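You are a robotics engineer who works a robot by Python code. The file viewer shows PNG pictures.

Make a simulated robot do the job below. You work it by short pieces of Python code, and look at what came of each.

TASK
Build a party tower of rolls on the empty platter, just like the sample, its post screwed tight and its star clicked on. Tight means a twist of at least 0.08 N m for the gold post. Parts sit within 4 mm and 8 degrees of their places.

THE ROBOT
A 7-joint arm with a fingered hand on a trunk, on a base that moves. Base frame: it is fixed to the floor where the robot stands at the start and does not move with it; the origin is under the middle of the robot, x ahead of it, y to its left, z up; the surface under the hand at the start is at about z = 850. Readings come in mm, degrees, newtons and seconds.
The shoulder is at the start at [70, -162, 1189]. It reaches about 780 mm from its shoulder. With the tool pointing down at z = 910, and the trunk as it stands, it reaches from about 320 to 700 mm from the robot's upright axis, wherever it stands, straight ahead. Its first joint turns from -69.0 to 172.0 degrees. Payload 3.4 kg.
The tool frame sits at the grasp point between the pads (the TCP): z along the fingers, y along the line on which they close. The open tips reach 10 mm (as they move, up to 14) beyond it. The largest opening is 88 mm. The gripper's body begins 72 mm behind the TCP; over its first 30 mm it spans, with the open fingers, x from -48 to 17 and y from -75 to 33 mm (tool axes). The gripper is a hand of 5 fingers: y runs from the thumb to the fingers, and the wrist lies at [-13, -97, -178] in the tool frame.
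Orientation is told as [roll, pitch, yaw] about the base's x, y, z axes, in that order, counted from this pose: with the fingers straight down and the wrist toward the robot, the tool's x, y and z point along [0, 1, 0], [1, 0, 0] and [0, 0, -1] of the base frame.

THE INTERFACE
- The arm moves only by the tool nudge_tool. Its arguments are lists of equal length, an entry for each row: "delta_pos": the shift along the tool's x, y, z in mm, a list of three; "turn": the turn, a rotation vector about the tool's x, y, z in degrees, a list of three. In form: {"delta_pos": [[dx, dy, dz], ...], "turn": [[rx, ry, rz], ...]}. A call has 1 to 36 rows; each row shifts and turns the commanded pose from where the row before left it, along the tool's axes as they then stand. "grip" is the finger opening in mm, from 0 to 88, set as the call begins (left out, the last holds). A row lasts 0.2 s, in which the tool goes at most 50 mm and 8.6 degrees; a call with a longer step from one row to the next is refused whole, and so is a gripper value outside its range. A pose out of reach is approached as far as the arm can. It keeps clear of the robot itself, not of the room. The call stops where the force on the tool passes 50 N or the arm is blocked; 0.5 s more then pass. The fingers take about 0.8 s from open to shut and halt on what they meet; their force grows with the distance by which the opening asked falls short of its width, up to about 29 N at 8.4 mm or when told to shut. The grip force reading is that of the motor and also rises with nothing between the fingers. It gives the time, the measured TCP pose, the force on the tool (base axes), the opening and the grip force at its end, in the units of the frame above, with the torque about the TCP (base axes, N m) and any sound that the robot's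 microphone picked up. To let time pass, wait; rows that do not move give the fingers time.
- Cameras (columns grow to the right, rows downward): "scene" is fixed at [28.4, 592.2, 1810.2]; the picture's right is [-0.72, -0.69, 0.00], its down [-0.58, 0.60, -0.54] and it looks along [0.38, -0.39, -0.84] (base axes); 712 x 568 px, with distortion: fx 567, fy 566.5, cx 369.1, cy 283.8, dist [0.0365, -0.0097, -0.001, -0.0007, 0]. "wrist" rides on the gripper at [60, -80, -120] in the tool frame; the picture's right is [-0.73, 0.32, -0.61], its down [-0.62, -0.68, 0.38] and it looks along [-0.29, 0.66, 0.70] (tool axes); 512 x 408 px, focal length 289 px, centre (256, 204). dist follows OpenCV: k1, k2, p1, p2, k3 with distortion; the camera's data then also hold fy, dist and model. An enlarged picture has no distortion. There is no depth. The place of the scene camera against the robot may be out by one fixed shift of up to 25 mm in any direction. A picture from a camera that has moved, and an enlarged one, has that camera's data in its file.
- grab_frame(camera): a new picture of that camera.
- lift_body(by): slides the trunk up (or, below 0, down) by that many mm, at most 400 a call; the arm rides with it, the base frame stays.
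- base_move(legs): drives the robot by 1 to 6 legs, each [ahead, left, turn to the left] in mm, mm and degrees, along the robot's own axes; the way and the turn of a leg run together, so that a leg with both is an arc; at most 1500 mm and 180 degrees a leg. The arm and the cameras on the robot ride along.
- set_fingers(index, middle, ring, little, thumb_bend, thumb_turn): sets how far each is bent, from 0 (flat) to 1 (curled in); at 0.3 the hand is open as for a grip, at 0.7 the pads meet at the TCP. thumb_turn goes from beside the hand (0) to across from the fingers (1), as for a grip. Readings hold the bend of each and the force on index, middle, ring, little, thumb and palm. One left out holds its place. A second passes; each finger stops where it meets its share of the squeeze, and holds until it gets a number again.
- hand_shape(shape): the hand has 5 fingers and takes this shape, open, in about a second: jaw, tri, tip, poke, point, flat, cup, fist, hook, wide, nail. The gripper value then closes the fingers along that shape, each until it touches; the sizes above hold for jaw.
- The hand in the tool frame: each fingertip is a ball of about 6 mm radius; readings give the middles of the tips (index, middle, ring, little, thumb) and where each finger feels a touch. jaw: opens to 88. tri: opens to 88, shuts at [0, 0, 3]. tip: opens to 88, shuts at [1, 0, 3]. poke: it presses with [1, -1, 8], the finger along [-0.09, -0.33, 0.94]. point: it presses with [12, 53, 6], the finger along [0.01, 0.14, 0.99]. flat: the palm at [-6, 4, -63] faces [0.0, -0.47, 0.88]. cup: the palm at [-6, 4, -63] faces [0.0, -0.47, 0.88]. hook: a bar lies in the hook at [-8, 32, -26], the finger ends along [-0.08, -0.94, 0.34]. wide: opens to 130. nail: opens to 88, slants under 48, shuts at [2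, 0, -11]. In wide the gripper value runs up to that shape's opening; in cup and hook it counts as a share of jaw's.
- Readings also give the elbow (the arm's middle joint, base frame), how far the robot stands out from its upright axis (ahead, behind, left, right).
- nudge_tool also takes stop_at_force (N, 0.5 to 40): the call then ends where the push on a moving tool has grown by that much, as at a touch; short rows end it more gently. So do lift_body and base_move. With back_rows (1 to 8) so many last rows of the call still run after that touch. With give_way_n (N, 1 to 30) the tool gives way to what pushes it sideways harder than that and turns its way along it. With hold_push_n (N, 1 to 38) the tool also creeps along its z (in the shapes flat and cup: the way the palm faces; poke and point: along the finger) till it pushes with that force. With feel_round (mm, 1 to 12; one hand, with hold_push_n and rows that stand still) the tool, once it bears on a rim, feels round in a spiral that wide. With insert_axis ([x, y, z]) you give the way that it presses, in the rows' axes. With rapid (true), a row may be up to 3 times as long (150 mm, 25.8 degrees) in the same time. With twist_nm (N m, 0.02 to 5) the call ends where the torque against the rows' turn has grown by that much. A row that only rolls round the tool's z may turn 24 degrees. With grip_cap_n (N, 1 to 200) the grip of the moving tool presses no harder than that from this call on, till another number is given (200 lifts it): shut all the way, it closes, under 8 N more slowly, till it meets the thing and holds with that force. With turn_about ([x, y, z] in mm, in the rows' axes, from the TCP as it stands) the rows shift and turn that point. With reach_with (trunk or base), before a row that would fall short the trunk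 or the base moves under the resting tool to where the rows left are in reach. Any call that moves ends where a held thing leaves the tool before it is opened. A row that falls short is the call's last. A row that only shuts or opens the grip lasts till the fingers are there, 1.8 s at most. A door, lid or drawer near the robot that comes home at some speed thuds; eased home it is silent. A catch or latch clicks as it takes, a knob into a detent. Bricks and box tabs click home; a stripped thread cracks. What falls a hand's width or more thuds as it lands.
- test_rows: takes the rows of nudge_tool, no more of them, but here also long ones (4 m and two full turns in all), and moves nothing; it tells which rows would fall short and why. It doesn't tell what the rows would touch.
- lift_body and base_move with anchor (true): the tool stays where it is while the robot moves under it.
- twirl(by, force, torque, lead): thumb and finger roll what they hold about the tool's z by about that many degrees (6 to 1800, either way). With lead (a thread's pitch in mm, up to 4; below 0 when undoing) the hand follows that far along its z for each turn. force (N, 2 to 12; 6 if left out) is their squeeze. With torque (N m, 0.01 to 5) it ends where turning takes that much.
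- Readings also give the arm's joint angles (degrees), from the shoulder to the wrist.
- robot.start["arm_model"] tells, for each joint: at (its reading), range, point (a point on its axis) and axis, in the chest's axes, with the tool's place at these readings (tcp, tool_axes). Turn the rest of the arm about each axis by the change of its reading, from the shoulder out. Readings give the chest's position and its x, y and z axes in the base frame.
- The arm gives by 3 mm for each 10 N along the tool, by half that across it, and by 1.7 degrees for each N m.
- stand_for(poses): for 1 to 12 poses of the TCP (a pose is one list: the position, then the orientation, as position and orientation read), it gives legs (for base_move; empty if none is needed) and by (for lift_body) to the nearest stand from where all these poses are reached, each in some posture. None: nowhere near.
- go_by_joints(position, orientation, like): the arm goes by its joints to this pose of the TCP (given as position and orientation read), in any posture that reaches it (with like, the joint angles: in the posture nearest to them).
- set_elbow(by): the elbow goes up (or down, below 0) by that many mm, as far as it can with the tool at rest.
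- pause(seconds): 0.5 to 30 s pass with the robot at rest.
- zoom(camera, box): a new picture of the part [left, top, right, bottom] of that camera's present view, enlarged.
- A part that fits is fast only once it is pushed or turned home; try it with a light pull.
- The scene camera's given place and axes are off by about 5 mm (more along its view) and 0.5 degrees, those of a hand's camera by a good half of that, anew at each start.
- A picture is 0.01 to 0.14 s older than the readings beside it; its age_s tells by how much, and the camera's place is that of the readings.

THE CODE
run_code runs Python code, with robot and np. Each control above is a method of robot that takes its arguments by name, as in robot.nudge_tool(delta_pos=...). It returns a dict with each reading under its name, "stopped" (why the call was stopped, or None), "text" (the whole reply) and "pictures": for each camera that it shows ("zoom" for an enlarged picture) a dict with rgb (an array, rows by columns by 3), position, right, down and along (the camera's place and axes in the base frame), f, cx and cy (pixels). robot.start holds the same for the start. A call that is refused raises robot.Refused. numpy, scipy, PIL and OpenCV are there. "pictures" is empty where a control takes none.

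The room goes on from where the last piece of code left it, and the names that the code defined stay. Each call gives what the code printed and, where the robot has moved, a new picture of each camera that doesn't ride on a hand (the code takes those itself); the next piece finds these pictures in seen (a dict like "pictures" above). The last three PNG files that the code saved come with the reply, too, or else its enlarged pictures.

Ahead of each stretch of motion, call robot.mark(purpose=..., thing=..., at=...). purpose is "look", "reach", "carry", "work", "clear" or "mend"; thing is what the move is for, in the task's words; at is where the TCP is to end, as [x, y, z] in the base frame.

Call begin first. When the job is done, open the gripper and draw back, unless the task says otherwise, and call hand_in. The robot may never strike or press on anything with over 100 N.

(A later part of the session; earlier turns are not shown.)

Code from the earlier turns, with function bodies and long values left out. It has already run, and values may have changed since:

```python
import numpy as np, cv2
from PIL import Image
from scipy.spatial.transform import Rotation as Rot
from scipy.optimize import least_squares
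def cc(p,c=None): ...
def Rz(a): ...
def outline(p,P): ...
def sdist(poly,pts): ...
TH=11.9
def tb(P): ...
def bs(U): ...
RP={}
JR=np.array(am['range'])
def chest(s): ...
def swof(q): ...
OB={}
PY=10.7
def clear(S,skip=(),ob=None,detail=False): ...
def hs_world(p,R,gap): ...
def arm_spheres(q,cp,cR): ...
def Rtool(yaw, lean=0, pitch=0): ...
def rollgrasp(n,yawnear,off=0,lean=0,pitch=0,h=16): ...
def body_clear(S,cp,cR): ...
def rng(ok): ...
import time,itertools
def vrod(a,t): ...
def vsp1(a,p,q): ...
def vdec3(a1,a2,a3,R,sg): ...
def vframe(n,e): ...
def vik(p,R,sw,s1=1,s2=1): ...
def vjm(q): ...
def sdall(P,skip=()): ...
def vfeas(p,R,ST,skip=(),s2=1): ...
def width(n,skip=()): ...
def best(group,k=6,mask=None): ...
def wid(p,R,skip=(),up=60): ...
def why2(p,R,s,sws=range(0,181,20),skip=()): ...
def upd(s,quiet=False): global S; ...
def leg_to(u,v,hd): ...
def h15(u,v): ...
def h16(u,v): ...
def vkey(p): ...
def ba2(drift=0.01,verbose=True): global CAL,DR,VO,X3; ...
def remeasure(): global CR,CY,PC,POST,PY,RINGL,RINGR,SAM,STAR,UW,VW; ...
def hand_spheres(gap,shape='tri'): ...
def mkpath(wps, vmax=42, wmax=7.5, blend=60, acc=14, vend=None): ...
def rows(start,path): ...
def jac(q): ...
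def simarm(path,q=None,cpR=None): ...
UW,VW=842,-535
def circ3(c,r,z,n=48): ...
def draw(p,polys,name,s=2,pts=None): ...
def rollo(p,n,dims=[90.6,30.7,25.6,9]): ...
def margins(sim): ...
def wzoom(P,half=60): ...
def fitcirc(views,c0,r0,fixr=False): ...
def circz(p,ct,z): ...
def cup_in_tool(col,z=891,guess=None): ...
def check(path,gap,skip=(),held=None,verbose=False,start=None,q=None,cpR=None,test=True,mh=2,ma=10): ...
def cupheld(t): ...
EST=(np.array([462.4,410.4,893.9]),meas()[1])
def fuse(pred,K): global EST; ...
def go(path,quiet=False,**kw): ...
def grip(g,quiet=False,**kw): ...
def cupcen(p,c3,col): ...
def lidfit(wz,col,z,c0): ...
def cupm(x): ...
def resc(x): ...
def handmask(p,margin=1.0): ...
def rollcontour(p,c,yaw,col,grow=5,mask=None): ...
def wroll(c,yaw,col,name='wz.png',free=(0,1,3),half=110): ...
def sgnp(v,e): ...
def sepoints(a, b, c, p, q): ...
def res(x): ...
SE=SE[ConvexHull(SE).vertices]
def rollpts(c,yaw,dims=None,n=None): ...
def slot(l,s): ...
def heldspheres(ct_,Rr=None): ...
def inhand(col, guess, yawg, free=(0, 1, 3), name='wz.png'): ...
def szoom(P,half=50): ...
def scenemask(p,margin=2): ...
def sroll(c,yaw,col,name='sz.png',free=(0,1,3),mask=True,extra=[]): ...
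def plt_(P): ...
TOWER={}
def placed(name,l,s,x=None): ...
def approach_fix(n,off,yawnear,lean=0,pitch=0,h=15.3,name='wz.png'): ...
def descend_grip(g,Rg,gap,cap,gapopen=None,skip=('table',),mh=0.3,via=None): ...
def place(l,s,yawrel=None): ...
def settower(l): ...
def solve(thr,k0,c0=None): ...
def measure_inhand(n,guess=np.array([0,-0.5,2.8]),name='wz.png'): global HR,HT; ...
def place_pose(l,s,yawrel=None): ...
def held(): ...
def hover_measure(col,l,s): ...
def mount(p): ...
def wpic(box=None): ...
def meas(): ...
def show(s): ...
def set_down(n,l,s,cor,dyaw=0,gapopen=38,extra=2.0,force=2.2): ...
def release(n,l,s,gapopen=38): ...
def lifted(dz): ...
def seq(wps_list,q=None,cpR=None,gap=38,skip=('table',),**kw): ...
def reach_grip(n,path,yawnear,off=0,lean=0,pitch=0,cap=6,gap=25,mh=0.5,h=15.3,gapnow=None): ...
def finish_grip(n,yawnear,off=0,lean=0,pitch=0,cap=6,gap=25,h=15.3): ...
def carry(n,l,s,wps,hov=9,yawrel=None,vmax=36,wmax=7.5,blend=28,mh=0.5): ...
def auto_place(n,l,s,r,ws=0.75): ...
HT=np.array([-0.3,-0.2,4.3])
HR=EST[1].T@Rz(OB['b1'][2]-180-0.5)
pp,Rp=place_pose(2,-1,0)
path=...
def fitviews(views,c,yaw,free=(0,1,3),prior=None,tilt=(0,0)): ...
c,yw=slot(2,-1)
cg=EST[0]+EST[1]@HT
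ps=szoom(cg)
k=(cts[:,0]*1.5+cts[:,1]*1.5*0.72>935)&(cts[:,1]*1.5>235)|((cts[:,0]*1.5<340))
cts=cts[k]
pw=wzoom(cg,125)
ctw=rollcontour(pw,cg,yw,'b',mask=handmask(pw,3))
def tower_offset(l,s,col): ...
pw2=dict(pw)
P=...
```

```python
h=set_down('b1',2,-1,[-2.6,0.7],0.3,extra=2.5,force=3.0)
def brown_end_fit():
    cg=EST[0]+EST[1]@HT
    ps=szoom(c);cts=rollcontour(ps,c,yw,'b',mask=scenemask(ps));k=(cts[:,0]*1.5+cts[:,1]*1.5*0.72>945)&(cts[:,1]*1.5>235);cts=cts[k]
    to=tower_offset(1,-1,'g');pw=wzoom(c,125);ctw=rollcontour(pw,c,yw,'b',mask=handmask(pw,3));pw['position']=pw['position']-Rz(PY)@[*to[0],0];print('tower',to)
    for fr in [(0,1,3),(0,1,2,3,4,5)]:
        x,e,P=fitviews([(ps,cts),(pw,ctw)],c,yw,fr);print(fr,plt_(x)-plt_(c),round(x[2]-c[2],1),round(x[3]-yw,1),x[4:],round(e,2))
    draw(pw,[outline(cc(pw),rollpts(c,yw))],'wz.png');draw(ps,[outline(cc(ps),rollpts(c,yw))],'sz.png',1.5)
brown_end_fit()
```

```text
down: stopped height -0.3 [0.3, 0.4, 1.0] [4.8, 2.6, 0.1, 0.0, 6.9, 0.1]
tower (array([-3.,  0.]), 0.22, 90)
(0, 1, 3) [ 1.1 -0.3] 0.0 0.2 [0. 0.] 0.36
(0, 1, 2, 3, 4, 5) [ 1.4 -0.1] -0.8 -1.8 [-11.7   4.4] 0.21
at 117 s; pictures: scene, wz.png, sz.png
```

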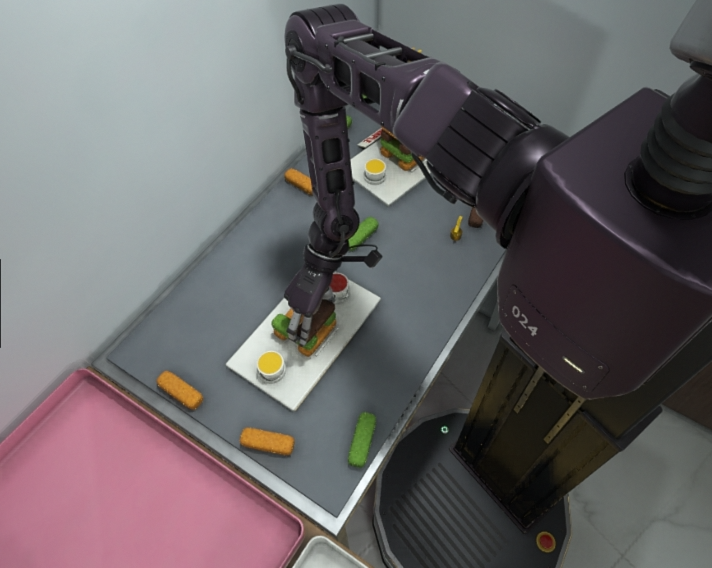

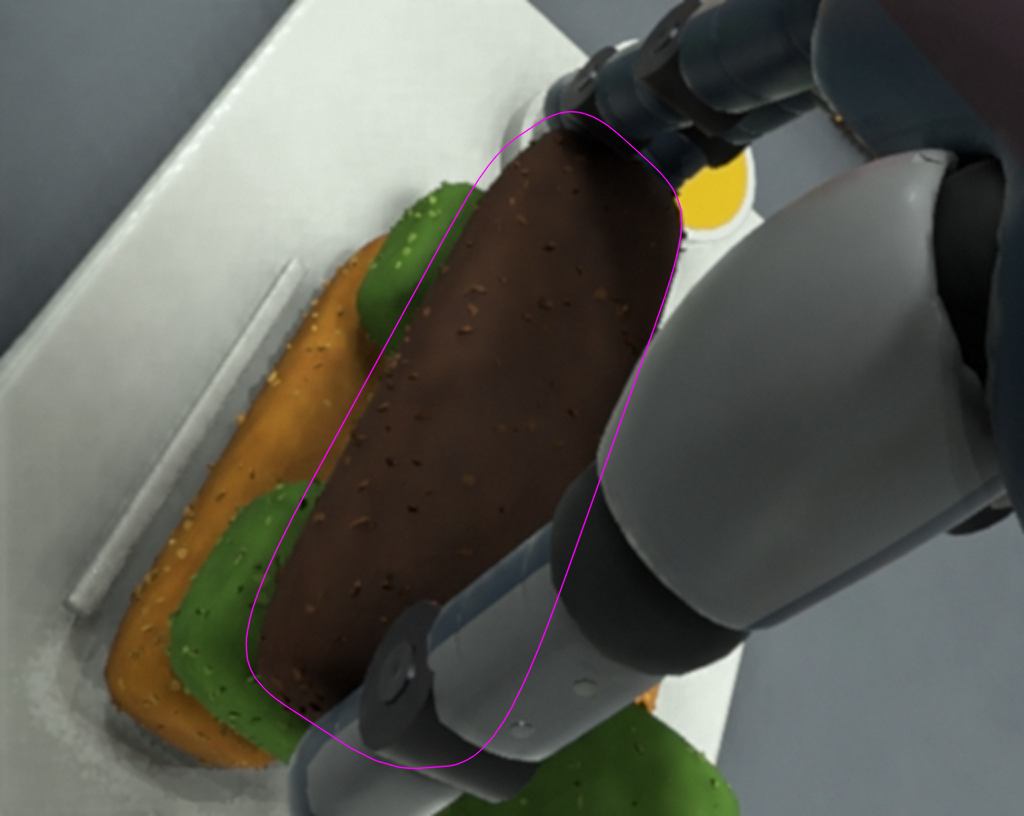

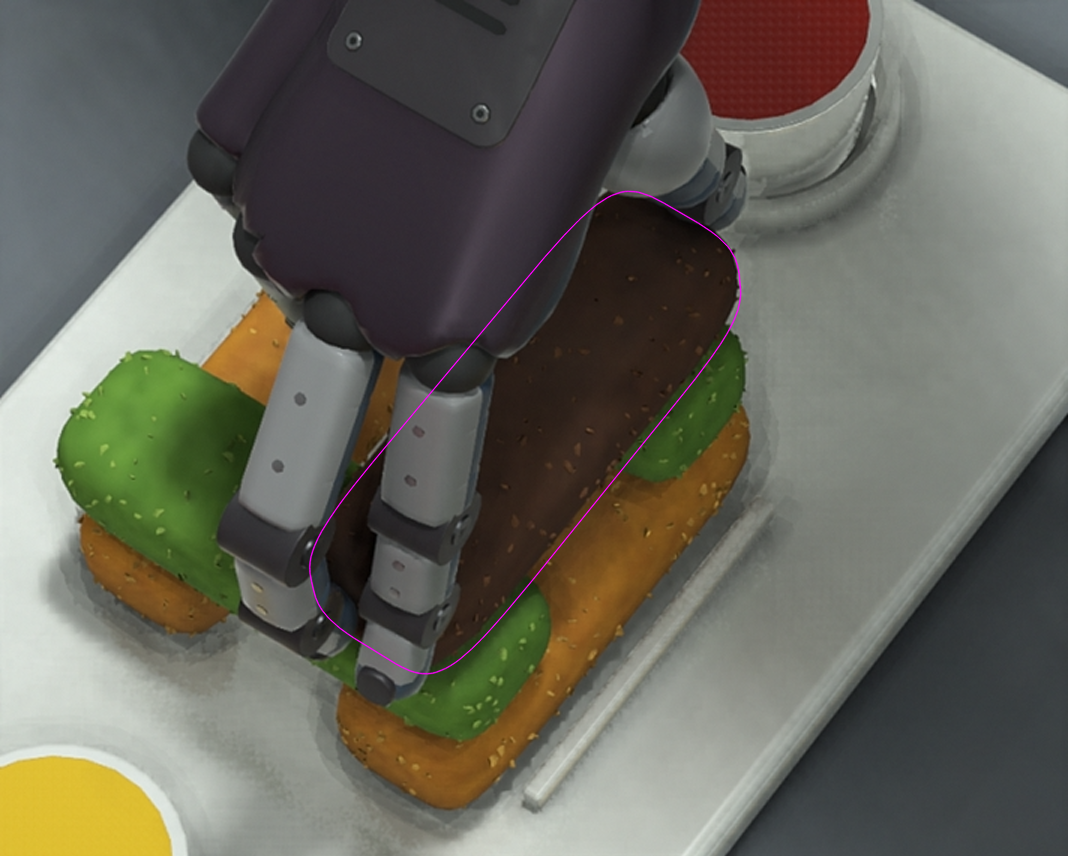

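```python
cg=EST[0]+EST[1]@HT;ax=Rz(PY)@[0,1,0];Rr=Rot.from_rotvec(ax*np.radians(10.5)).as_matrix();ax2=Rz(PY)@[1,0,0];Rr=Rot.from_rotvec(ax2*np.radians(2.5)).as_matrix()@Rr
print('top now points',Rr@np.array([0,0,1.])@Rz(PY))
Rn=Rr@EST[1];cn=cg+Rz(PY)@[-1.4,0.2,0]
path=[(cg+[0,0,2]-EST[1]@HT,EST[1])]+mkpath([(cg+[0,0,2]-EST[1]@HT,EST[1]),(cn+[0,0,2]-Rn@HT,Rn)],vmax=4,wmax=4,acc=3)+[(cn+[0,0,z]-Rn@HT,Rn) for z in(0,-1.5,-3)]
dp,tr=rows(EST,path);t=robot.test_rows(delta_pos=dp,turn=tr)['text'].split('\n')[0];print(t,simarm(path)[-1][0])
if t=='every row is in reach':
    robot.mark(purpose='mend',thing='brown roll',at=path[-2][0].round(1).tolist())
    go(path,stop_at_force=3);HR_old=HR;HR=EST[1].T@Rz(yw);brown_end_fit()
```

```text
top now points [ 0.2 -0.   1. ]
every row is in reach [  49.9   80.6 -142.    98.6  -94.6  -38.7  171.9]
t 119.5 stop stopped in row 8: the force on the tool changed by as much a | pos [450.9, 305.6, 941.7] tb [504.2 206.1 941.7] ori [10.3, -2.5, 101.3] | F [0.0, 0.7, 1.9] gap 85.6 ff [3.2, 2.8, 6.4] False | q [-58, 47, 15, 99, -70, 26, 113] sw 66 cz 1424.5
    touch [[5.7, 44.4, 1.8], [-7.7, 45.3, 3.1], None, None, [0.0, -45.2, -2.1]]
   err [ 0.2 -1.6  4.9] [-0.11, -0.23, 0.03]
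tower (array([-1.4,  0.1]), 0.13, 62)
(0, 1, 3) [-1.  -0.3] 0.0 -0.9 [0. 0.] 0.38
(0, 1, 2, 3, 4, 5) [-0.4  0.5] -2.0 -1.0 [-4.1  0.2] 0.23
at 120 s; pictures: scene, wz.png, sz.png
```

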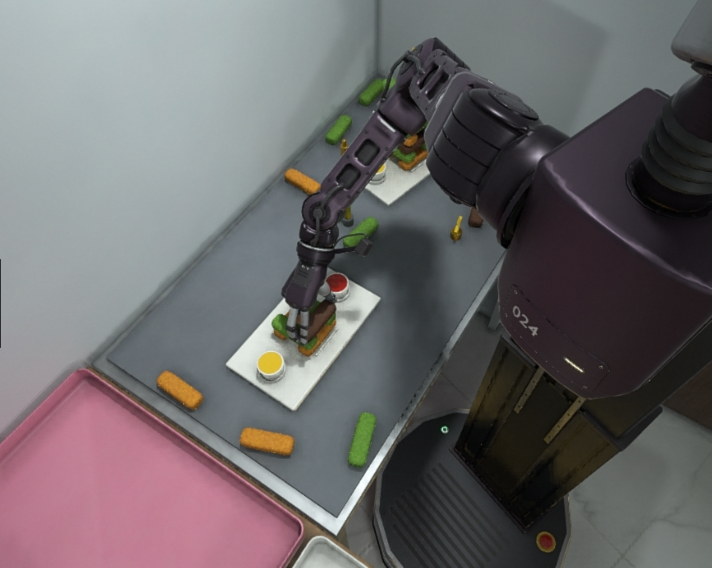

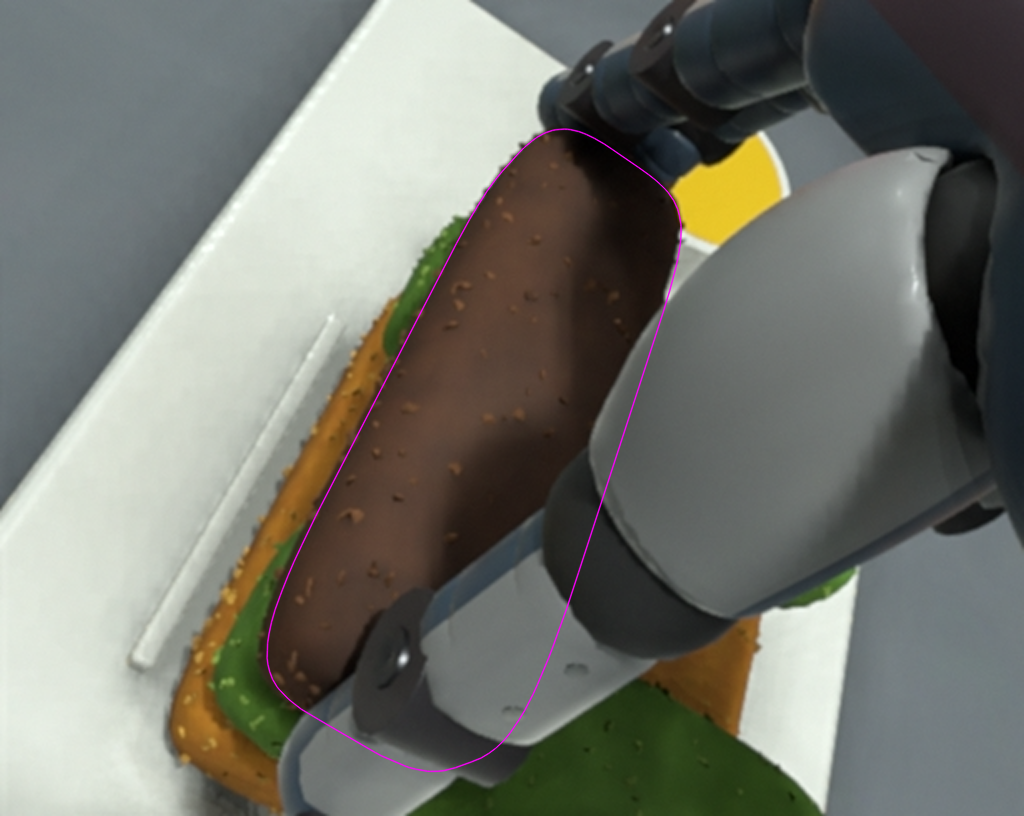

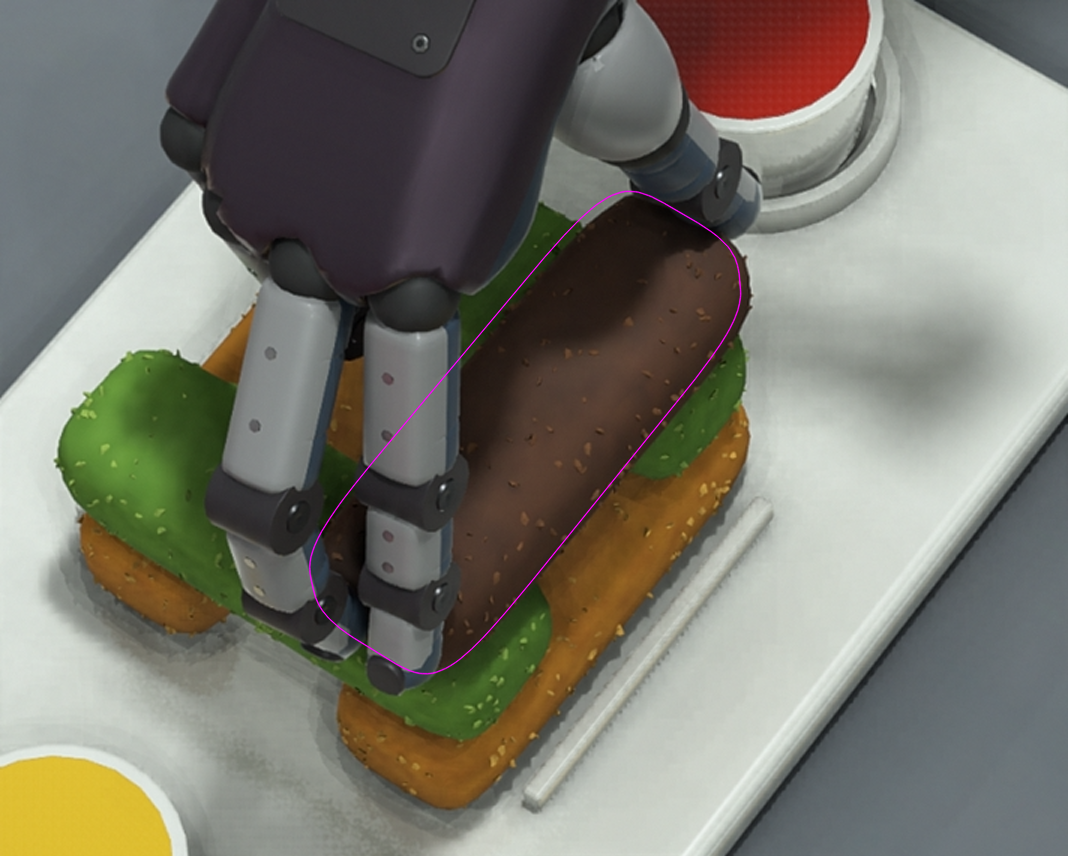

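```python
print(clear(arm_spheres(np.array(S['joint angles'],float),*chest(S))))
robot.mark(purpose='clear',thing='brown roll',at=(EST[0]+[0,0,35]).round(1).tolist())
grip(88,grip_cap_n=200);print(S['fingertips'])
upd(robot.set_fingers(index=0.22,middle=0.23,thumb_bend=0.12));print(S['fingertips'],S['bend'])
brown_end_fit();placed('b1',2,-1)
```

```text
(110.3, 'post', 0)
t 120.1 stop  | pos [450.9, 305.8, 941.4] tb [504.3 206.3 941.4] ori [10.3, -2.5, 101.3] | F [-0.3, 0.3, -0.5] gap 87.8 ff [0.5, 0.2, 0.7] False | q [-58, 47, 15, 99, -70, 26, 112] sw 67 cz 1424.5
    mean force [-0.05, 0.1, 1.0]
    touch [[4.9, 45.1, 3.4], None, None, None, [-0.3, -45.0, -2.7]]
[[8.0, 49.6, 2.0], [-7.9, 49.9, 3.6], [-21.1, -4.6, -55.1], [-30.9, -5.5, -58.8], [-0.5, -52.2, 0.9]]
t 121.1 stop  | pos [450.8, 305.8, 941.4] tb [504.2 206.3 941.4] ori [10.3, -2.6, 101.3] | F [-0.3, -0.1, -0.7] gap 104.6 ff [0.1, 0.0, 0.0] False | q [-58, 47, 15, 99, -70, 26, 112] sw 67 cz 1424.5
    mean force [0.04, 0.15, 0.21]
[[7.4, 59.0, -2.5], [-8.6, 60.4, 0.9], [-21.1, -4.6, -55.1], [-30.9, -5.5, -58.8], [-1.1, -59.7, -3.0]] [0.21, 0.23, 1.0, 1.0, 0.21, 0.97]
tower (array([-1.2,  0. ]), 0.16, 51)
(0, 1, 3) [-1.1 -0.5] 0.0 -0.7 [0. 0.] 0.43
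(0, 1, 2, 3, 4, 5) [0.1 0.9] -3.2 -0.7 [-1.4  0.3] 0.23
at 121 s; pictures: scene, wz.png, sz.png
```

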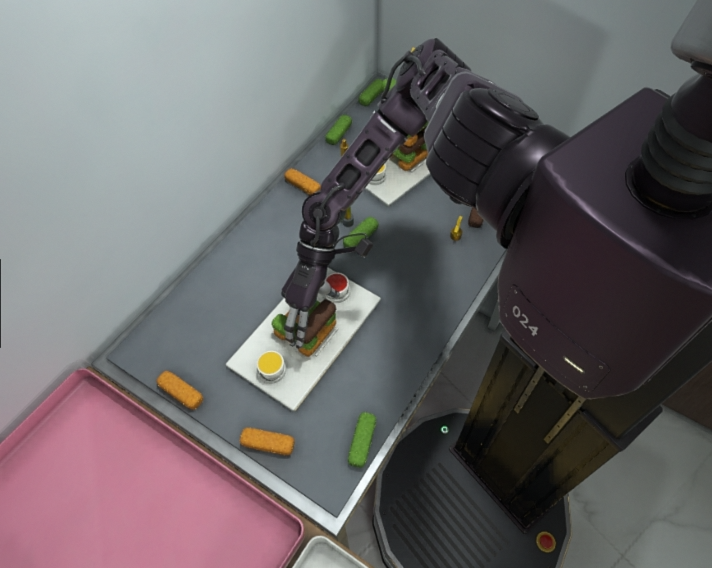

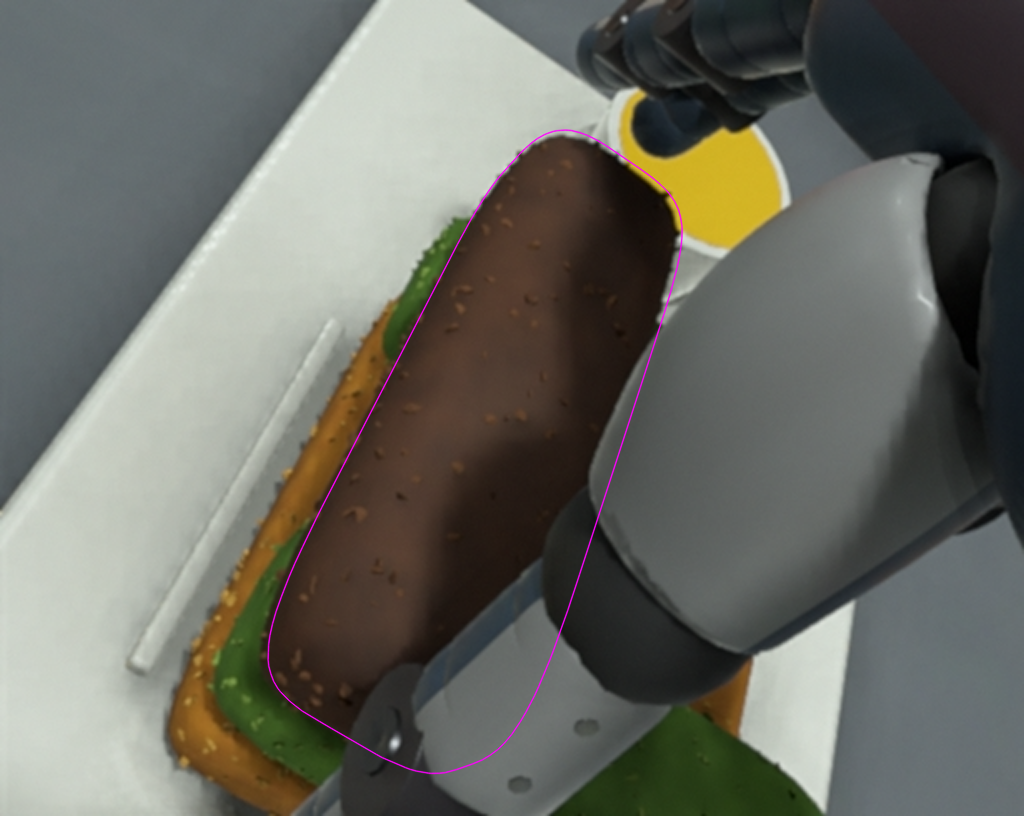

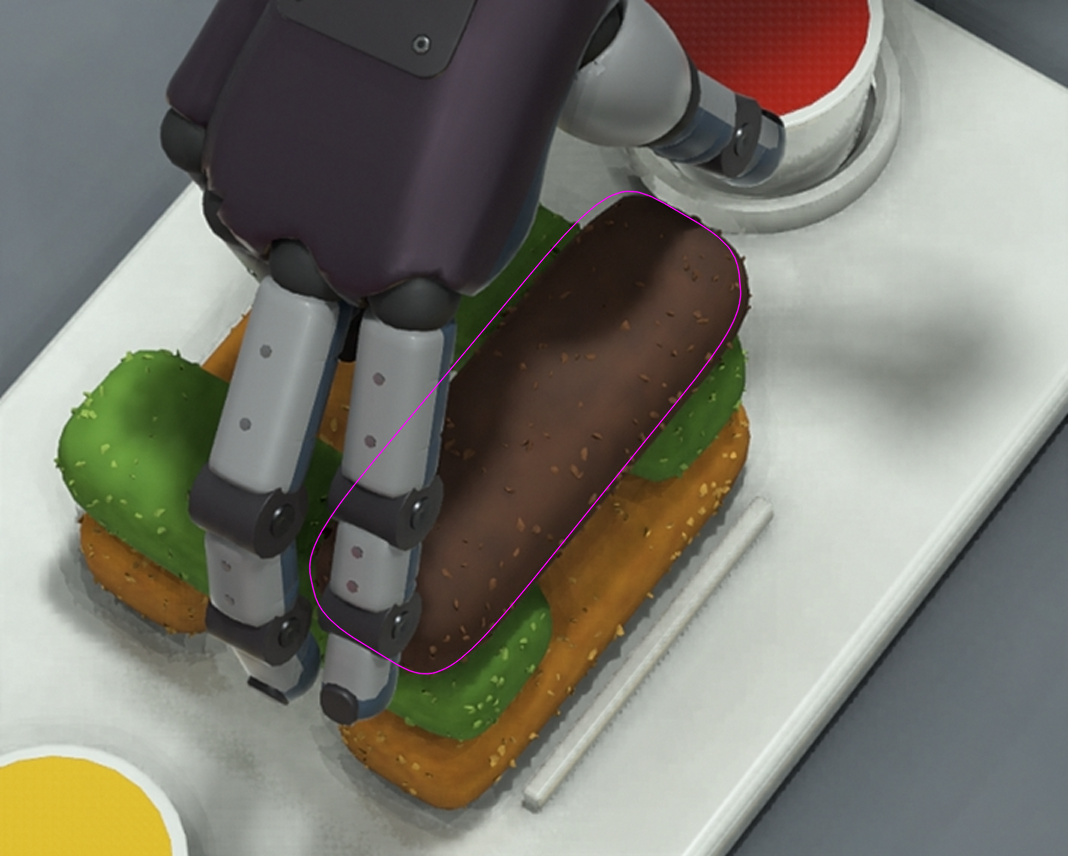

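```python
TOWER[2,-1]=(slot(2,-1)[0]+Rz(PY)@[-1.1,-0.5,0],slot(2,-1)[1]-0.7)
def basepath(leg,n=12):
    x,y,h=S['robot x, y, heading'];out=[]
    for f in np.linspace(0,1,n+1)[1:]:
        th=np.radians(leg[2])*f;d=np.array(leg[:2])*f
        if abs(th)>1e-4: d=Rz(np.degrees(th)/2)[:2,:2]@d*(2*np.sin(th/2)/th)
        out.append((np.array([x,y])+Rz(h)[:2,:2]@d,h+np.degrees(th)))
    return out
def ride(leg,q,pose,gap=38,hd=None,dz=0):
    # clearance while the base drives with the arm riding; returns end pose and chest frame
    x,y,h=S['robot x, y, heading'];cp,cR=chest(S);cp=cp+[0,0,dz];b0=np.array([x,y,0]);worst=[];wb=[]
    for b,hh in basepath(leg):
        D=Rz(hh-h);b1=np.array([*b,0]);p=b1+D@(pose[0]-b0);R=D@pose[1];c=b1+D@(cp-b0);C=D@cR
        Sx=np.vstack([hs_world(p,R,gap),arm_spheres(q,c,C)])
        if hd is not None: H=hd.copy();H[:,:3]=p+H[:,:3]@R.T;Sx=np.vstack([Sx,H])
        worst.append(clear(Sx));U=tb(b1)
        wb.append(min(U[1]-VW,467-U[1],np.hypot(U[0]-306,U[1]+499)-20,np.hypot(U[0]-306,U[1]-440)-20)-261)
    return min(worst),round(min(wb)),(p,R),(c,C)
def simseq(wl,q,cpR,gap=38,skip=('table',),hd=None):
    res=[];cp,cR=cpR
    for w in wl:
        p=mkpath(w,blend=35,wmax=7.5);sim=simarm(p,q,cpR);err=max(e for _,e in sim);M=margins(sim).min(0)
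        if err>1: return None
        a=min(clear(arm_spheres(qq,cp,cR),[k for k in skip if k=='post'])[0] for qq,_ in sim[::2]+sim[-1:])
        b=min(body_clear(arm_spheres(qq,cp,cR)[:5],cp,cR) for qq,_ in sim[::2]);q=sim[-1][0]
        res.append((len(p),round(M[0]),round(M[1]),round(a),round(b),q.round().astype(int).tolist(),round(swof(q))))
    return res,q
up=(EST[0]+[0,0,42],EST[1]);qup=simarm(mkpath([EST,up]))[-1][0]
g,Rg=rollgrasp('b4',0,h=15.3);pp,Rp=place(2,1)
out=[]
for s in itertools.product((-60,-20,20,60),(-60,0,60,120),(15,30,45,60,72)):
    leg=leg_to(*s);w,wb,pose,cpR=ride(leg,qup,up,100)
    if w[0]<10 or wb<25: continue
    r=simseq([[pose,(g+[0,0,75],Rg),(g+[0,0,30],Rg),(g,Rg)],[(g,Rg),(g+[0,0,60],Rg),(bs([470,30,985]),Rp),(pp+[0,0,35],Rp),(pp,Rp)]],qup,cpR)
    if r: out.append((min(min(x[1] for x in r[0]),15)+0.3*min(min(x[2] for x in r[0]),30)+0.1*min(min(x[3] for x in r[0]),60),s,r[0]))
for o in sorted(out,reverse=True)[:10]: print(o)
```

```text
at 121 s; pictures: none, as the robot has not moved
```

```python
print(qup)
for s in [(-20,60,45),(0,0,30)]:
    leg=leg_to(*s);w,wb,pose,cpR=ride(leg,qup,up,100);print(s,leg,w,wb,tb(pose[0]))
    p=mkpath([pose,(g+[0,0,75],Rg),(g+[0,0,30],Rg),(g,Rg)],blend=35)
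    for (pp_,R_),(q,e) in list(zip(p,simarm(p,qup,cpR)))[::2]: print('  ',tb(pp_),q.round(),round(e,1),round(swof(q)))
    print('b4');why2(g,Rg,cpR,range(0,181,30));print('L3');why2(pp,Rp,cpR,range(0,181,30))
```

```text
[-63.8  43.6  26.4 107.9 -79.9  32.2 123.6]
(-20, 60, 45) [-145.42024029587753, 61.3615138322721, -26.500000000000007] (26.0, 'T2-1', 14) 65 [359.6 -67.7 983.1]
   [360.8 -74.5 981.8] [-64.  43.  27. 108. -80.  31. 124.] 0.1 72
   [ 368.2 -113.5  974.4] [-66.  37.  30. 105. -84.  29. 130.] 0.0 73
   [ 377.8 -164.5  964.7] [-66.  32.  34. 102. -92.  25. 140.] 0.1 74
   [ 387.5 -215.5  955. ] [ -65.   28.   36.   98. -105.   21.  157.] 0.1 76
   [ 391.9 -238.7  909.2] [ -57.   27.   32.   86. -105.   16.  155.] 0.2 77
   [ 391.9 -238.7  875.6] [-52.  28.  27.  77. -91.  13. 139.] 0.0 76
b4
   0.0 [-42.  69. -46.  77. -70. -38. 176.] jm -4 (179.0, 'b3', 0) body 255
   30.0 [-58.  54.  -7.  77. -85. -18. 167.] jm 5 (178.8, 'b3', 0) body 218
   60.0 [-56.  37.  16.  77. 123.  -3. -63.] jm 10 (175.9, 'b3', 0) body 162
   90.0 [-47.  21.  37.  77.  81. -22. -43.] jm 19 (171.1, 'b3', 0) body 100
   120.0 [-34.  10.  58.  77.  67. -42. -53.] jm 32 (165.6, 'b3', 0) body 48
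   150.0 [-18.   4.  81.  77.  53. -59. -66.] jm 22 (160.8, 'b3', 0) body 23
   180.0 [ -1.   5. 104.  77.  37. -73. -81.] jm 8 (151.0, 'star', 0) body 70
L3
   0.0 [  84.   13. -179.   73.   45.  -28.  167.] jm -32 (174.7, 'T2-1', 0) body 221
   30.0 [  80.   29. -152.   73.   42.  -42.  142.] jm -5 (170.6, 'T2-1', 0) body 240
   60.0 [  66.   40. -119.   73.   33.  -53.  122.] jm 28 (162.6, 'T2-1', 0) body 245
   90.0 [ 44.  43. -79.  73.  20. -62. 101.] jm 19 (153.1, 'T2-1', 0) body 234
   120.0 [ 26.  35. -42.  73.   6. -66.  81.] jm 15 (144.7, 'T2-1', 0) body 211
   150.0 [ 18.  20. -13.  73.  -8. -66.  60.] jm 15 (139.8, 'T2-1', 0) body 179
   180.0 [ 17.   4.  12.  73. -22. -61.  39.] jm 20 (140.0, 'T2-1', 0) body 146
(0, 0, 30) [-188.7408487866617, -12.232483509770374, -41.50000000000001] (26.0, 'T2-1', 14) 71 [ 333.6 -221.6  983.1]
   [ 336.4 -222.4  981.5] [-64.  44.  26. 108. -82.  30. 126.] 0.3 72
   [ 352.8 -227.2  972.4] [-64.  46.  22. 109. -99.  21. 149.] 0.0 69
   [ 374.2 -233.5  960.5] [ -53.   33.   26.  110. -126.   32.  170.] 0.0 91
   [ 391.5 -238.6  937.1] [ -42.   20.   30.  107. -140.   41.  172.] 0.0 112
   [ 391.9 -238.7  884.2] [ -37.   20.   25.   95. -139.   32.  167.] 0.1 111
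b4
   0.0 [  40.   68. -132.   92.  -44.  -49.  158.] jm 14 (155.1, 'rightwall', 4) body 260
   30.0 [-18.  70. -55.  92. -43. -33. 132.] jm 40 (106.1, 'rightwall', 4) body 260
   60.0 [-41.  53. -12.  92. -20. -20.  87.] jm 25 (100.3, 'rightwall', 4) body 214
   90.0 [-41.  33.  11.  92.  27. -21.  16.] jm 25 (139.4, 'rightwall', 4) body 144
   120.0 [-33.  14.  30.  92.  44. -35. -24.] jm 33 (163.3, 'b3', 0) body 62
   150.0 [-20.  -1.  51.  92.  43. -52. -48.] jm 22 (159.8, 'b3', 0) body -5
   180.0 [ -2. -10.  76.  92.  35. -66. -69.] jm 13 (158.2, 'b3', 0) body 45
L3
   0.0 [ 77. -12. 177.  48.  91. -25. 126.] jm -30 (169.4, 'T2-1', 0) body 174
   30.0 [  75.   -1. -155.   48.   68.  -38.  122.] jm -8 (166.3, 'T2-1', 0) body 183
   60.0 [  68.    7. -127.   48.   49.  -49.  112.] jm 20 (160.9, 'T2-1', 0) body 184
   90.0 [ 57.  12. -97.  48.  29. -57.  99.] jm 24 (154.5, 'T2-1', 0) body 176
   120.0 [ 46.  10. -67.  48.  10. -62.  84.] jm 19 (148.8, 'T2-1', 0) body 162
   150.0 [ 37.   3. -38.  48. -10. -62.  69.] jm 19 (145.5, 'T2-1', 0) body 144
   180.0 [ 33.  -7. -11.  48. -30. -57.  55.] jm 16 (145.6, 'T2-1', 0) body 127
at 121 s; pictures: none, as the robot has not moved
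```

```python
import time
p=robot.grab_frame(camera='scene')['pictures']['scene'];Image.fromarray(p['rgb']).resize((1424,1136),Image.LANCZOS).save('sc.png')
p=robot.grab_frame(camera='wrist')['pictures']['wrist'];Image.fromarray(p['rgb']).resize((1024,816),Image.LANCZOS).save('w.png')
for k,v in OB.items(): print(k,v)
print(RP);print(JR);print({k:S[k] for k in S if k not in('text','pictures','_m')})
```

```text
o1 ('rbox', array([769.2,  63.4, 872.8]), np.float64(-172.36203417173175), array([45. , 15.3, 12.5]))
o4 ('rbox', array([553.4, 551.4, 872.8]), np.float64(-169.86159957254046), array([45. , 15.3, 12.5]))
o5 ('rbox', array([370.4, 502.6, 872.8]), np.float64(-147.00843717444766), array([45. , 15.3, 12.5]))
o6 ('rbox', array([ 525.9, -268.8,  872.8]), np.float64(86.91513473163005), array([45. , 15.3, 12.5]))
g1 ('rbox', array([ 871. , -266.5,  872.8]), np.float64(101.89201282412519), array([45. , 15.3, 12.5]))
g2 ('rbox', array([ 833.3, -112.3,  872.8]), np.float64(107.14242170634279), array([45. , 15.3, 12.5]))
g4 ('rbox', array([571.1,  75.1, 872.8]), np.float64(93.81803871229312), array([45. , 15.3, 12.5]))
g6 ('rbox', array([256.9, 387.6, 872.8]), np.float64(120.2172750340136), array([45. , 15.3, 12.5]))
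b2 ('rbox', array([ 457.7, -353. ,  872.8]), np.float64(101.25263736514229), array([45. , 15.3, 12.5]))
b3 ('rbox', array([ 433.7, -233. ,  872.8]), np.float64(-173.90915847601644), array([45. , 15.3, 12.5]))
b4 ('rbox', array([ 432.7, -152.8,  872.8]), np.float64(115.83718047393566), array([45. , 15.3, 12.5]))
sample ('box', array([ 661.5, -166.5,  972.5]), -1.0, array([ 45.5,  45.5, 101. ]))
splat ('box', array([ 661.5, -166.5,  866.5]), -1.0, array([ 79, 138,   6]))
spost ('cyl', array([ 661.5, -166.5]), 12, 1074.5, 1119.5)
sstar ('box', array([ 661.5, -166.5, 1131.5]), -1.0, array([ 4, 24, 22]))
syel ('cyl', array([663.3, -63.9]), 24, 864.5, 907.5)
sred ('cyl', array([ 659.7, -269. ]), 24, 864.5, 907.5)
sign ('box', array([ 755.5, -166.5,  867.3]), -1.0, array([12, 58, 10]))
post ('cyl', array([618.1,  67.2]), 7, 854.5, 1101.5)
stand ('cyl', array([618.1,  67.2]), 11, 854.5, 881.5)
plat ('box', array([483.1, 312. , 866.5]), np.float64(10.489575657344616), array([ 79, 138,   6]))
socket ('cyl', array([483.1, 312. ]), 10, 854.5, 888.5)
star ('box', array([426.8, -68.9, 889.3]), 25, array([11, 24, 29]))
red ('cyl', array([501.7, 211.2]), 24.2, 872.5, 907.5)
yel ('cyl', array([464.4, 412.7]), 24.2, 872.5, 907.5)
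tray ('box', array([393.3, 849.4, 854.5]), 11.9, array([280, 270,  40]))
T0+1 ('rbox', array([511.7, 316.7, 885. ]), np.float64(99.61420205634116), array([45. , 15.3, 12.5]))
T0-1 ('rbox', array([454.6, 307.9, 885. ]), np.float64(100.77231340892696), array([45. , 15.3, 12.5]))
T1+1 ('rbox', array([477.8, 340.4, 910.1]), np.float64(10.489575657344616), array([45. , 15.3, 12.5]))
T1-1 ('rbox', array([488.3, 283.6, 910.1]), np.float64(10.489575657344616), array([45. , 15.3, 12.5]))
T2-1 ('rbox', array([454.6, 306.7, 935.2]), np.float64(100.48957565734462), array([45. , 15.3, 12.5]))
{'o1': array([ 769.2,   63.4, -172.4]), 'o2': array([ 657.9,  373.2, -134.3]), 'o3': array([601.9, 484.6,  56.2]), 'o4': array([ 553.4,  551.4, -169.9]), 'o5': array([ 370.4,  502.6, -147. ]), 'o6': array([ 525.9, -268.8,   86.9]), 'g1': array([ 871. , -266.5,  101.9]), 'g2': array([ 833.3, -112.3,  107.1]), 'g3': array([693.5, 154.6, 104.6]), 'g4': array([571.1,  75.1,  93.8]), 'g5': array([334.1, 352.8, 121.2]), 'g6': array([256.9, 387.6, 120.2]), 'b1': array([688.8, 253. , 174.7]), 'b2': array([ 457.7, -353. ,  101.3]), 'b3': array([ 433.7, -233. , -173.9]), 'b4': array([ 432.7, -152.8,  115.8])}
[[ -66.  170.]
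 [ -23.  147.]
 [-147.  147.]
 [   2.  144.]
 [-164.  164.]
 [ -81.   81.]
 [-172.  172.]]
{'stopped': None, 'clock': 121.1, 'position': [450.8, 305.8, 941.4], 'orientation': [10.3, -2.6, 101.3], 'contact_force': [-0.3, -0.1, -0.7], 'mean force': [0.04, 0.15, 0.21], 'torque': [-0.01, 0.0, 0.02], 'finger_gap': 104.6, 'gripper_force': 0.1, 'shape': 'fingers', 'bend': [0.21, 0.23, 1.0, 1.0, 0.21, 0.97], 'finger forces': [0.1, 0.0, 0.1, 0.0, 0.0, 0.1], 'fingertips': [[7.4, 59.0, -2.5], [-8.6, 60.4, 0.9], [-21.1, -4.6, -55.1], [-30.9, -5.5, -58.8], [-1.1, -59.7, -3.0]], 'joint angles': [-58.0, 47.0, 15.0, 99.2, -70.0, 25.8, 112.2], 'elbow': [456.6, 34.9, 1291.8], 'trunk travel left (down, up)': [-912.0, 28.0], 'robot x, y, heading': [74.2, 169.5, 83.4], 'stands out': [261.0, 261.0, 261.0, 489.0], 'chest position': [78.6, 166.3, 1424.5], 'chest axes': [[0.1148, 0.9934, 0.0009], [-0.9934, 0.1148, 0.0022], [0.0021, -0.0012, 1.0]]}
at 121 s; pictures: sc.png, w.png
```

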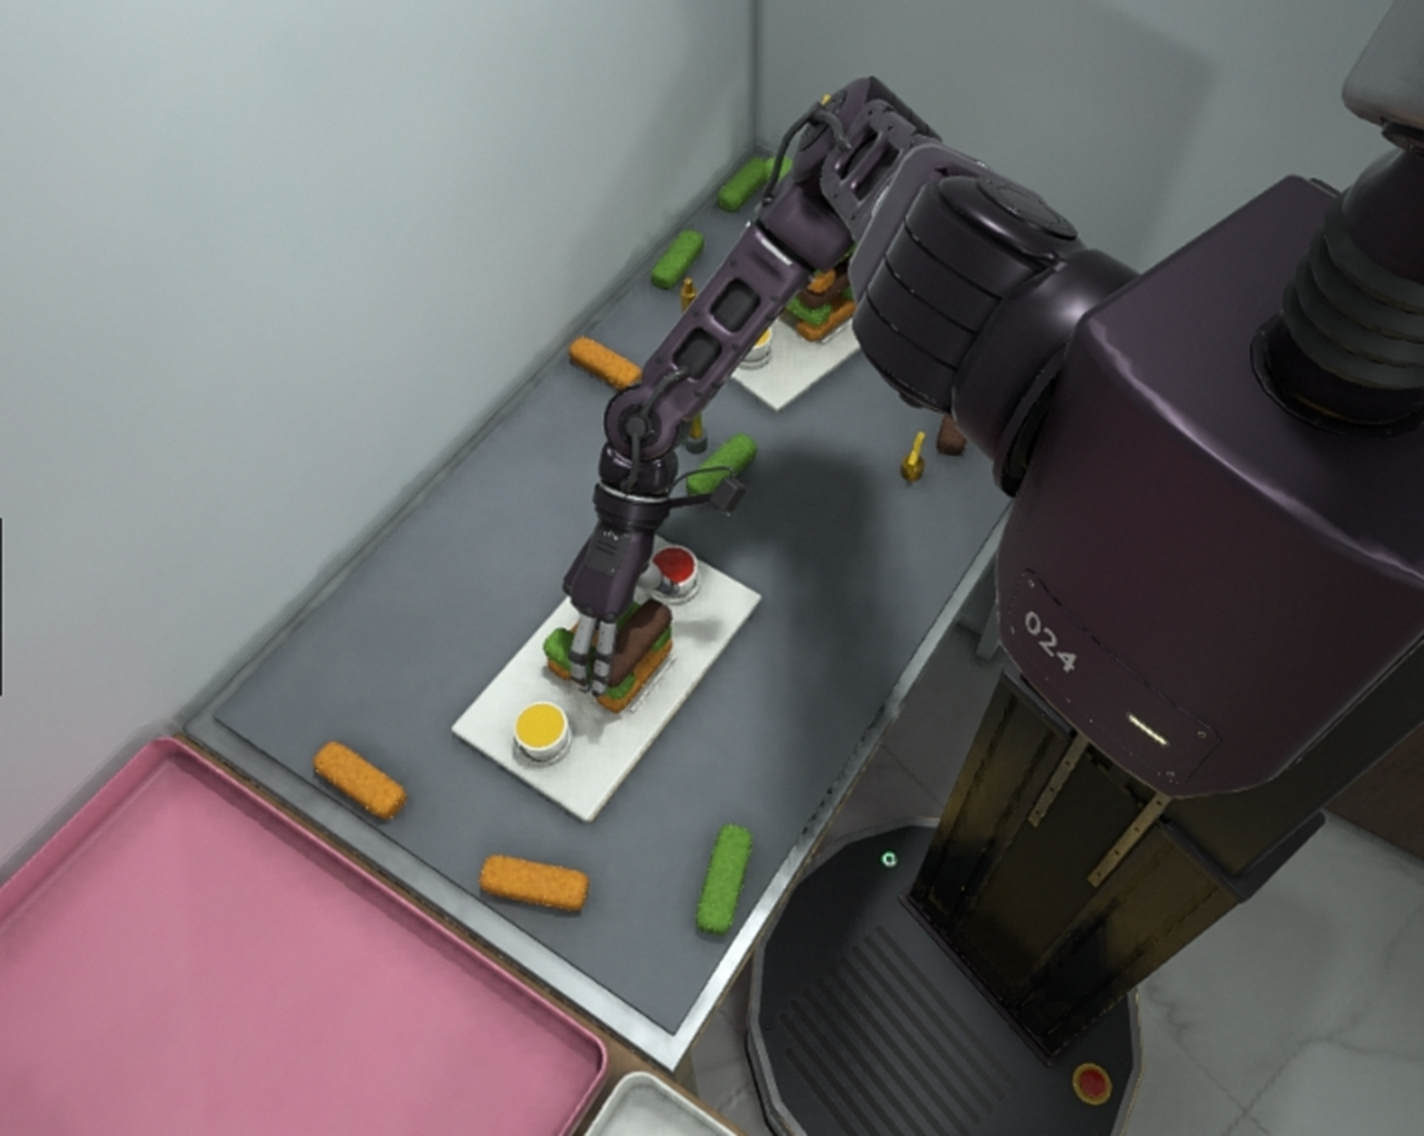

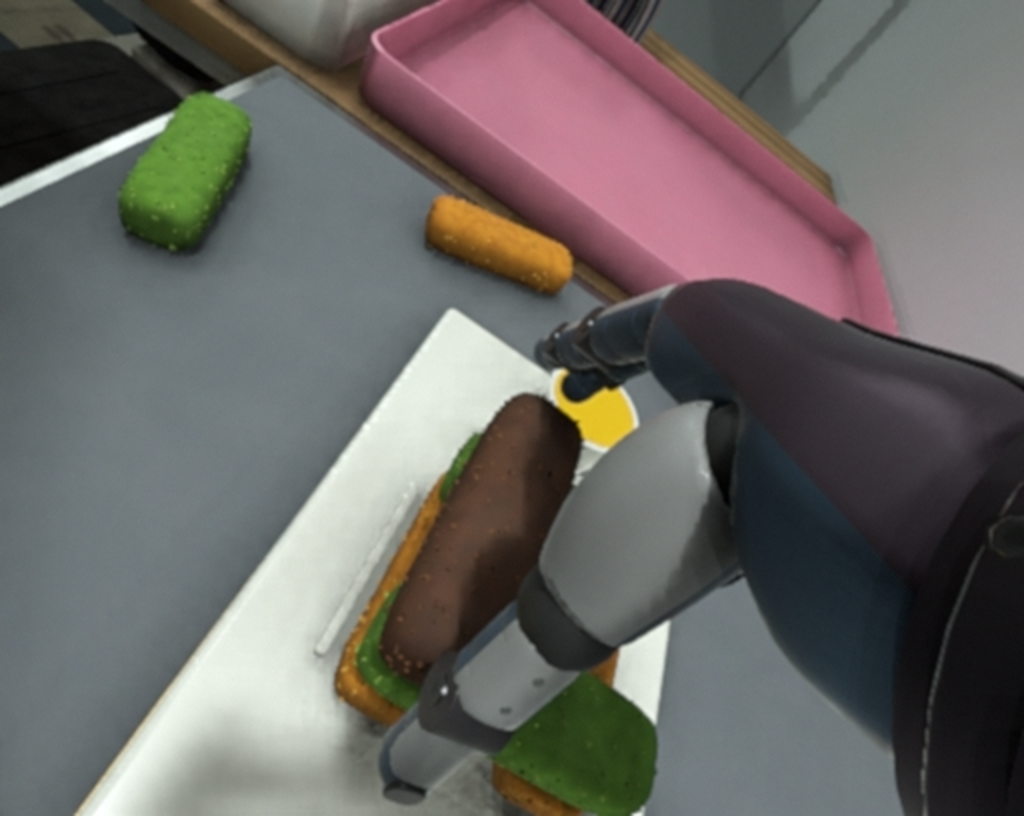

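```python
g4_,R4_=rollgrasp('b4',14,h=15.3)
pl3,Rl3=place(2,1)
print(tb(g4_),tb(pl3))
for s in [(-20,60,45,237),(-40,10,30,237),(0,0,30,237),(-20,60,45,150),(-40,10,30,150)]:
    print(s,'b4');why2(g4_,R4_,s,sws=range(0,181,30),skip=('table',))
    print(' L3');why2(pl3,Rl3,s,sws=range(0,181,30),skip=('table',))
```

```text
[ 391.9 -238.7  875.6] [565.9 205.  938. ]
(-20, 60, 45, 237) b4
   0.0 [-42.  69. -46.  75. -72. -37. 178.] jm -6 (179.1, 'b3', 0) body 254
   30.0 [-57.  54.  -7.  75. -89. -18. 171.] jm 1 (178.9, 'b3', 0) body 217
   60.0 [-56.  37.  16.  75. 137.  -4. -77.] jm 10 (176.1, 'b3', 0) body 163
   90.0 [-47.  22.  37.  75.  84. -23. -46.] jm 19 (171.4, 'b3', 0) body 102
   120.0 [-34.  11.  58.  75.  69. -42. -55.] jm 32 (165.9, 'b3', 0) body 52
   150.0 [-18.   5.  81.  75.  54. -59. -67.] jm 22 (161.2, 'b3', 0) body 28
   180.0 [ -2.   6. 105.  75.  37. -73. -82.] jm 8 (151.2, 'star', 0) body 72
 L3
   0.0 [  84.   14. -179.   73.   43.  -28.  167.] jm -32 (174.8, 'T2-1', 0) body 222
   30.0 [  80.   29. -152.   73.   41.  -41.  142.] jm -5 (170.7, 'T2-1', 0) body 241
   60.0 [  65.   41. -118.   73.   32.  -53.  121.] jm 28 (162.8, 'T2-1', 0) body 246
   90.0 [ 43.  43. -78.  73.  20. -61. 101.] jm 20 (153.4, 'T2-1', 0) body 235
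   120.0 [ 25.  35. -41.  73.   6. -66.  80.] jm 15 (144.9, 'T2-1', 0) body 211
   150.0 [ 17.  20. -12.  73.  -8. -66.  59.] jm 15 (140.1, 'T2-1', 0) body 179
   180.0 [ 17.   4.  13.  73. -22. -60.  38.] jm 21 (140.3, 'T2-1', 0) body 146
(-40, 10, 30, 237) b4
   0.0 [  48.   66. -140.   85.  -46.  -44.  167.] jm 5 (177.4, 'b3', 0) body 289
   30.0 [ -3.  71. -69.  85. -46. -28. 142.] jm 30 (132.7, 'rightwall', 4) body 276
   60.0 [-33.  57. -18.  85. -18. -15.  90.] jm 33 (120.2, 'rightwall', 4) body 230
   90.0 [-35.  39.   8.  85.  36. -19.  12.] jm 31 (149.2, 'rightwall', 4) body 168
   120.0 [-29.  21.  28.  85.  48. -35. -23.] jm 37 (163.6, 'b3', 0) body 96
   150.0 [-17.   7.  49.  85.  44. -50. -46.] jm 30 (159.9, 'b3', 0) body 39
   180.0 [ -1.  -2.  72.  85.  34. -64. -66.] jm 17 (158.4, 'b3', 0) body 65
 L3
   0.0 [ 72.  -8. 178.  35. 108. -24. 104.] jm -31 (166.2, 'T2-1', 0) body 171
   30.0 [  70.    0. -154.   35.   78.  -33.  105.] jm -7 (164.2, 'T2-1', 0) body 177
   60.0 [  65.    6. -124.   35.   55.  -42.   99.] jm 23 (160.8, 'T2-1', 0) body 177
   90.0 [ 57.   9. -94.  35.  33. -49.  89.] jm 32 (156.8, 'T2-1', 0) body 172
   120.0 [ 49.   8. -64.  35.  12. -52.  78.] jm 29 (153.2, 'T2-1', 0) body 162
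   150.0 [ 43.   2. -35.  35.  -9. -52.  66.] jm 25 (151.2, 'T2-1', 0) body 150
   180.0 [ 40.  -5.  -6.  35. -30. -49.  54.] jm 18 (151.2, 'T2-1', 0) body 138
(0, 0, 30, 237) b4
   0.0 [  38.   69. -130.   91.  -45.  -48.  159.] jm 13 (157.8, 'rightwall', 4) body 262
   30.0 [-19.  69. -53.  91. -44. -32. 133.] jm 39 (110.3, 'rightwall', 4) body 262
   60.0 [-41.  52. -11.  91. -21. -18.  86.] jm 25 (105.6, 'rightwall', 4) body 212
   90.0 [-41.  33.  12.  91.  30. -21.  13.] jm 25 (145.0, 'rightwall', 4) body 143
   120.0 [-33.  14.  31.  91.  46. -35. -26.] jm 33 (163.6, 'b3', 0) body 62
   150.0 [-20.  -0.  52.  91.  44. -52. -50.] jm 23 (160.1, 'b3', 0) body -2
   180.0 [ -2.  -9.  77.  91.  35. -67. -70.] jm 14 (158.0, 'star', 0) body 47
 L3
   0.0 [ 78. -12. 177.  50.  89. -25. 129.] jm -30 (169.9, 'T2-1', 0) body 175
   30.0 [  75.   -1. -155.   50.   67.  -38.  123.] jm -8 (166.8, 'T2-1', 0) body 185
   60.0 [  68.    8. -127.   50.   48.  -49.  112.] jm 20 (161.2, 'T2-1', 0) body 186
   90.0 [ 57.  13. -97.  50.  29. -58.  99.] jm 23 (154.6, 'T2-1', 0) body 178
   120.0 [ 46.  11. -67.  50.   9. -62.  84.] jm 19 (148.7, 'T2-1', 0) body 163
   150.0 [ 36.   4. -38.  50. -10. -62.  69.] jm 19 (145.3, 'T2-1', 0) body 145
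   180.0 [ 32.  -7. -10.  50. -30. -57.  54.] jm 16 (145.4, 'T2-1', 0) body 127
(-20, 60, 45, 150) b4
   0.0 [-94.  75.   4.  96. -67. -39. 172.] jm -28 (178.5, 'b3', 0) body 272
   30.0 [-85.  55.  17.  96. -67. -16. 152.] jm -19 (166.8, 'rightwall', 4) body 229
   60.0 [-73.  36.  31.  96.  55.  -9.  11.] jm -7 (171.9, 'rightwall', 4) body 166
   90.0 [-59.  20.  46.  96.  69. -31. -23.] jm 7 (164.9, 'b3', 0) body 97
   120.0 [-41.   8.  64.  96.  62. -53. -38.] jm 25 (155.8, 'b3', 0) body 42
   150.0 [-22.   3.  84.  96.  51. -72. -53.] jm 9 (148.0, 'b3', 0) body 14
   180.0 [ -1.   4. 105.  96.  35. -89. -70.] jm -8 (138.5, 'star', 0) body 68
 L3
   0.0 [101.  13. 177.  91.  42. -29. 169.] jm -30 (174.9, 'T2-1', 0) body 226
   30.0 [  97.   33. -158.   91.   45.  -45.  141.] jm -11 (169.4, 'T2-1', 0) body 254
   60.0 [  81.   48. -125.   91.   38.  -60.  120.] jm 21 (158.4, 'T2-1', 0) body 271
   90.0 [ 51.  52. -79.  91.  27. -73.  99.] jm 8 (144.9, 'T2-1', 0) body 260
   120.0 [ 27.  42. -38.  91.  13. -81.  77.] jm 0 (132.3, 'T2-1', 0) body 229
   150.0 [ 18.  24. -10.  91.  -4. -82.  54.] jm -1 (124.6, 'T2-1', 0) body 189
   180.0 [ 18.   4.  13.  91. -19. -78.  31.] jm 3 (124.4, 'T2-1', 0) body 147
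(-40, 10, 30, 150) b4
   0.0 [ 91.  72. 179. 105. -43. -47. 163.] jm -32 (170.6, 'rightwall', 4) body 303
   30.0 [-45.  85. -24. 105. -34. -30. 131.] jm 21 (107.2, 'rightwall', 4) body 294
   60.0 [-57.  63.   8. 105.   2. -23.  74.] jm 9 (87.7, 'rightwall', 4) body 249
   90.0 [-48.  42.  21. 105.  35. -32.  20.] jm 18 (117.3, 'rightwall', 4) body 186
   120.0 [-36.  23.  35. 105.  43. -48. -11.] jm 30 (152.8, 'b3', 0) body 106
   150.0 [-20.   7.  52. 105.  40. -65. -34.] jm 16 (146.4, 'b3', 0) body 34
   180.0 [ -1.  -4.  72. 105.  30. -80. -55.] jm 1 (143.9, 'b3', 0) body 61
 L3
   0.0 [  93.   -8. -180.   62.   91.  -22.  122.] jm -33 (169.2, 'T2-1', 0) body 194
   30.0 [  90.    6. -153.   62.   71.  -39.  117.] jm -6 (164.9, 'T2-1', 0) body 210
   60.0 [  80.   16. -125.   62.   53.  -53.  106.] jm 22 (157.0, 'T2-1', 0) body 218
   90.0 [ 66.  21. -94.  62.  35. -65.  92.] jm 16 (147.3, 'T2-1', 0) body 209
   120.0 [ 51.  18. -62.  62.  16. -72.  76.] jm 9 (138.5, 'T2-1', 0) body 187
   150.0 [ 41.   8. -33.  62.  -4. -74.  59.] jm 7 (133.1, 'T2-1', 0) body 159
   180.0 [ 36.  -5.  -6.  62. -24. -70.  42.] jm 11 (133.0, 'T2-1', 0) body 134
at 121 s; pictures: none, as the robot has not moved
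```

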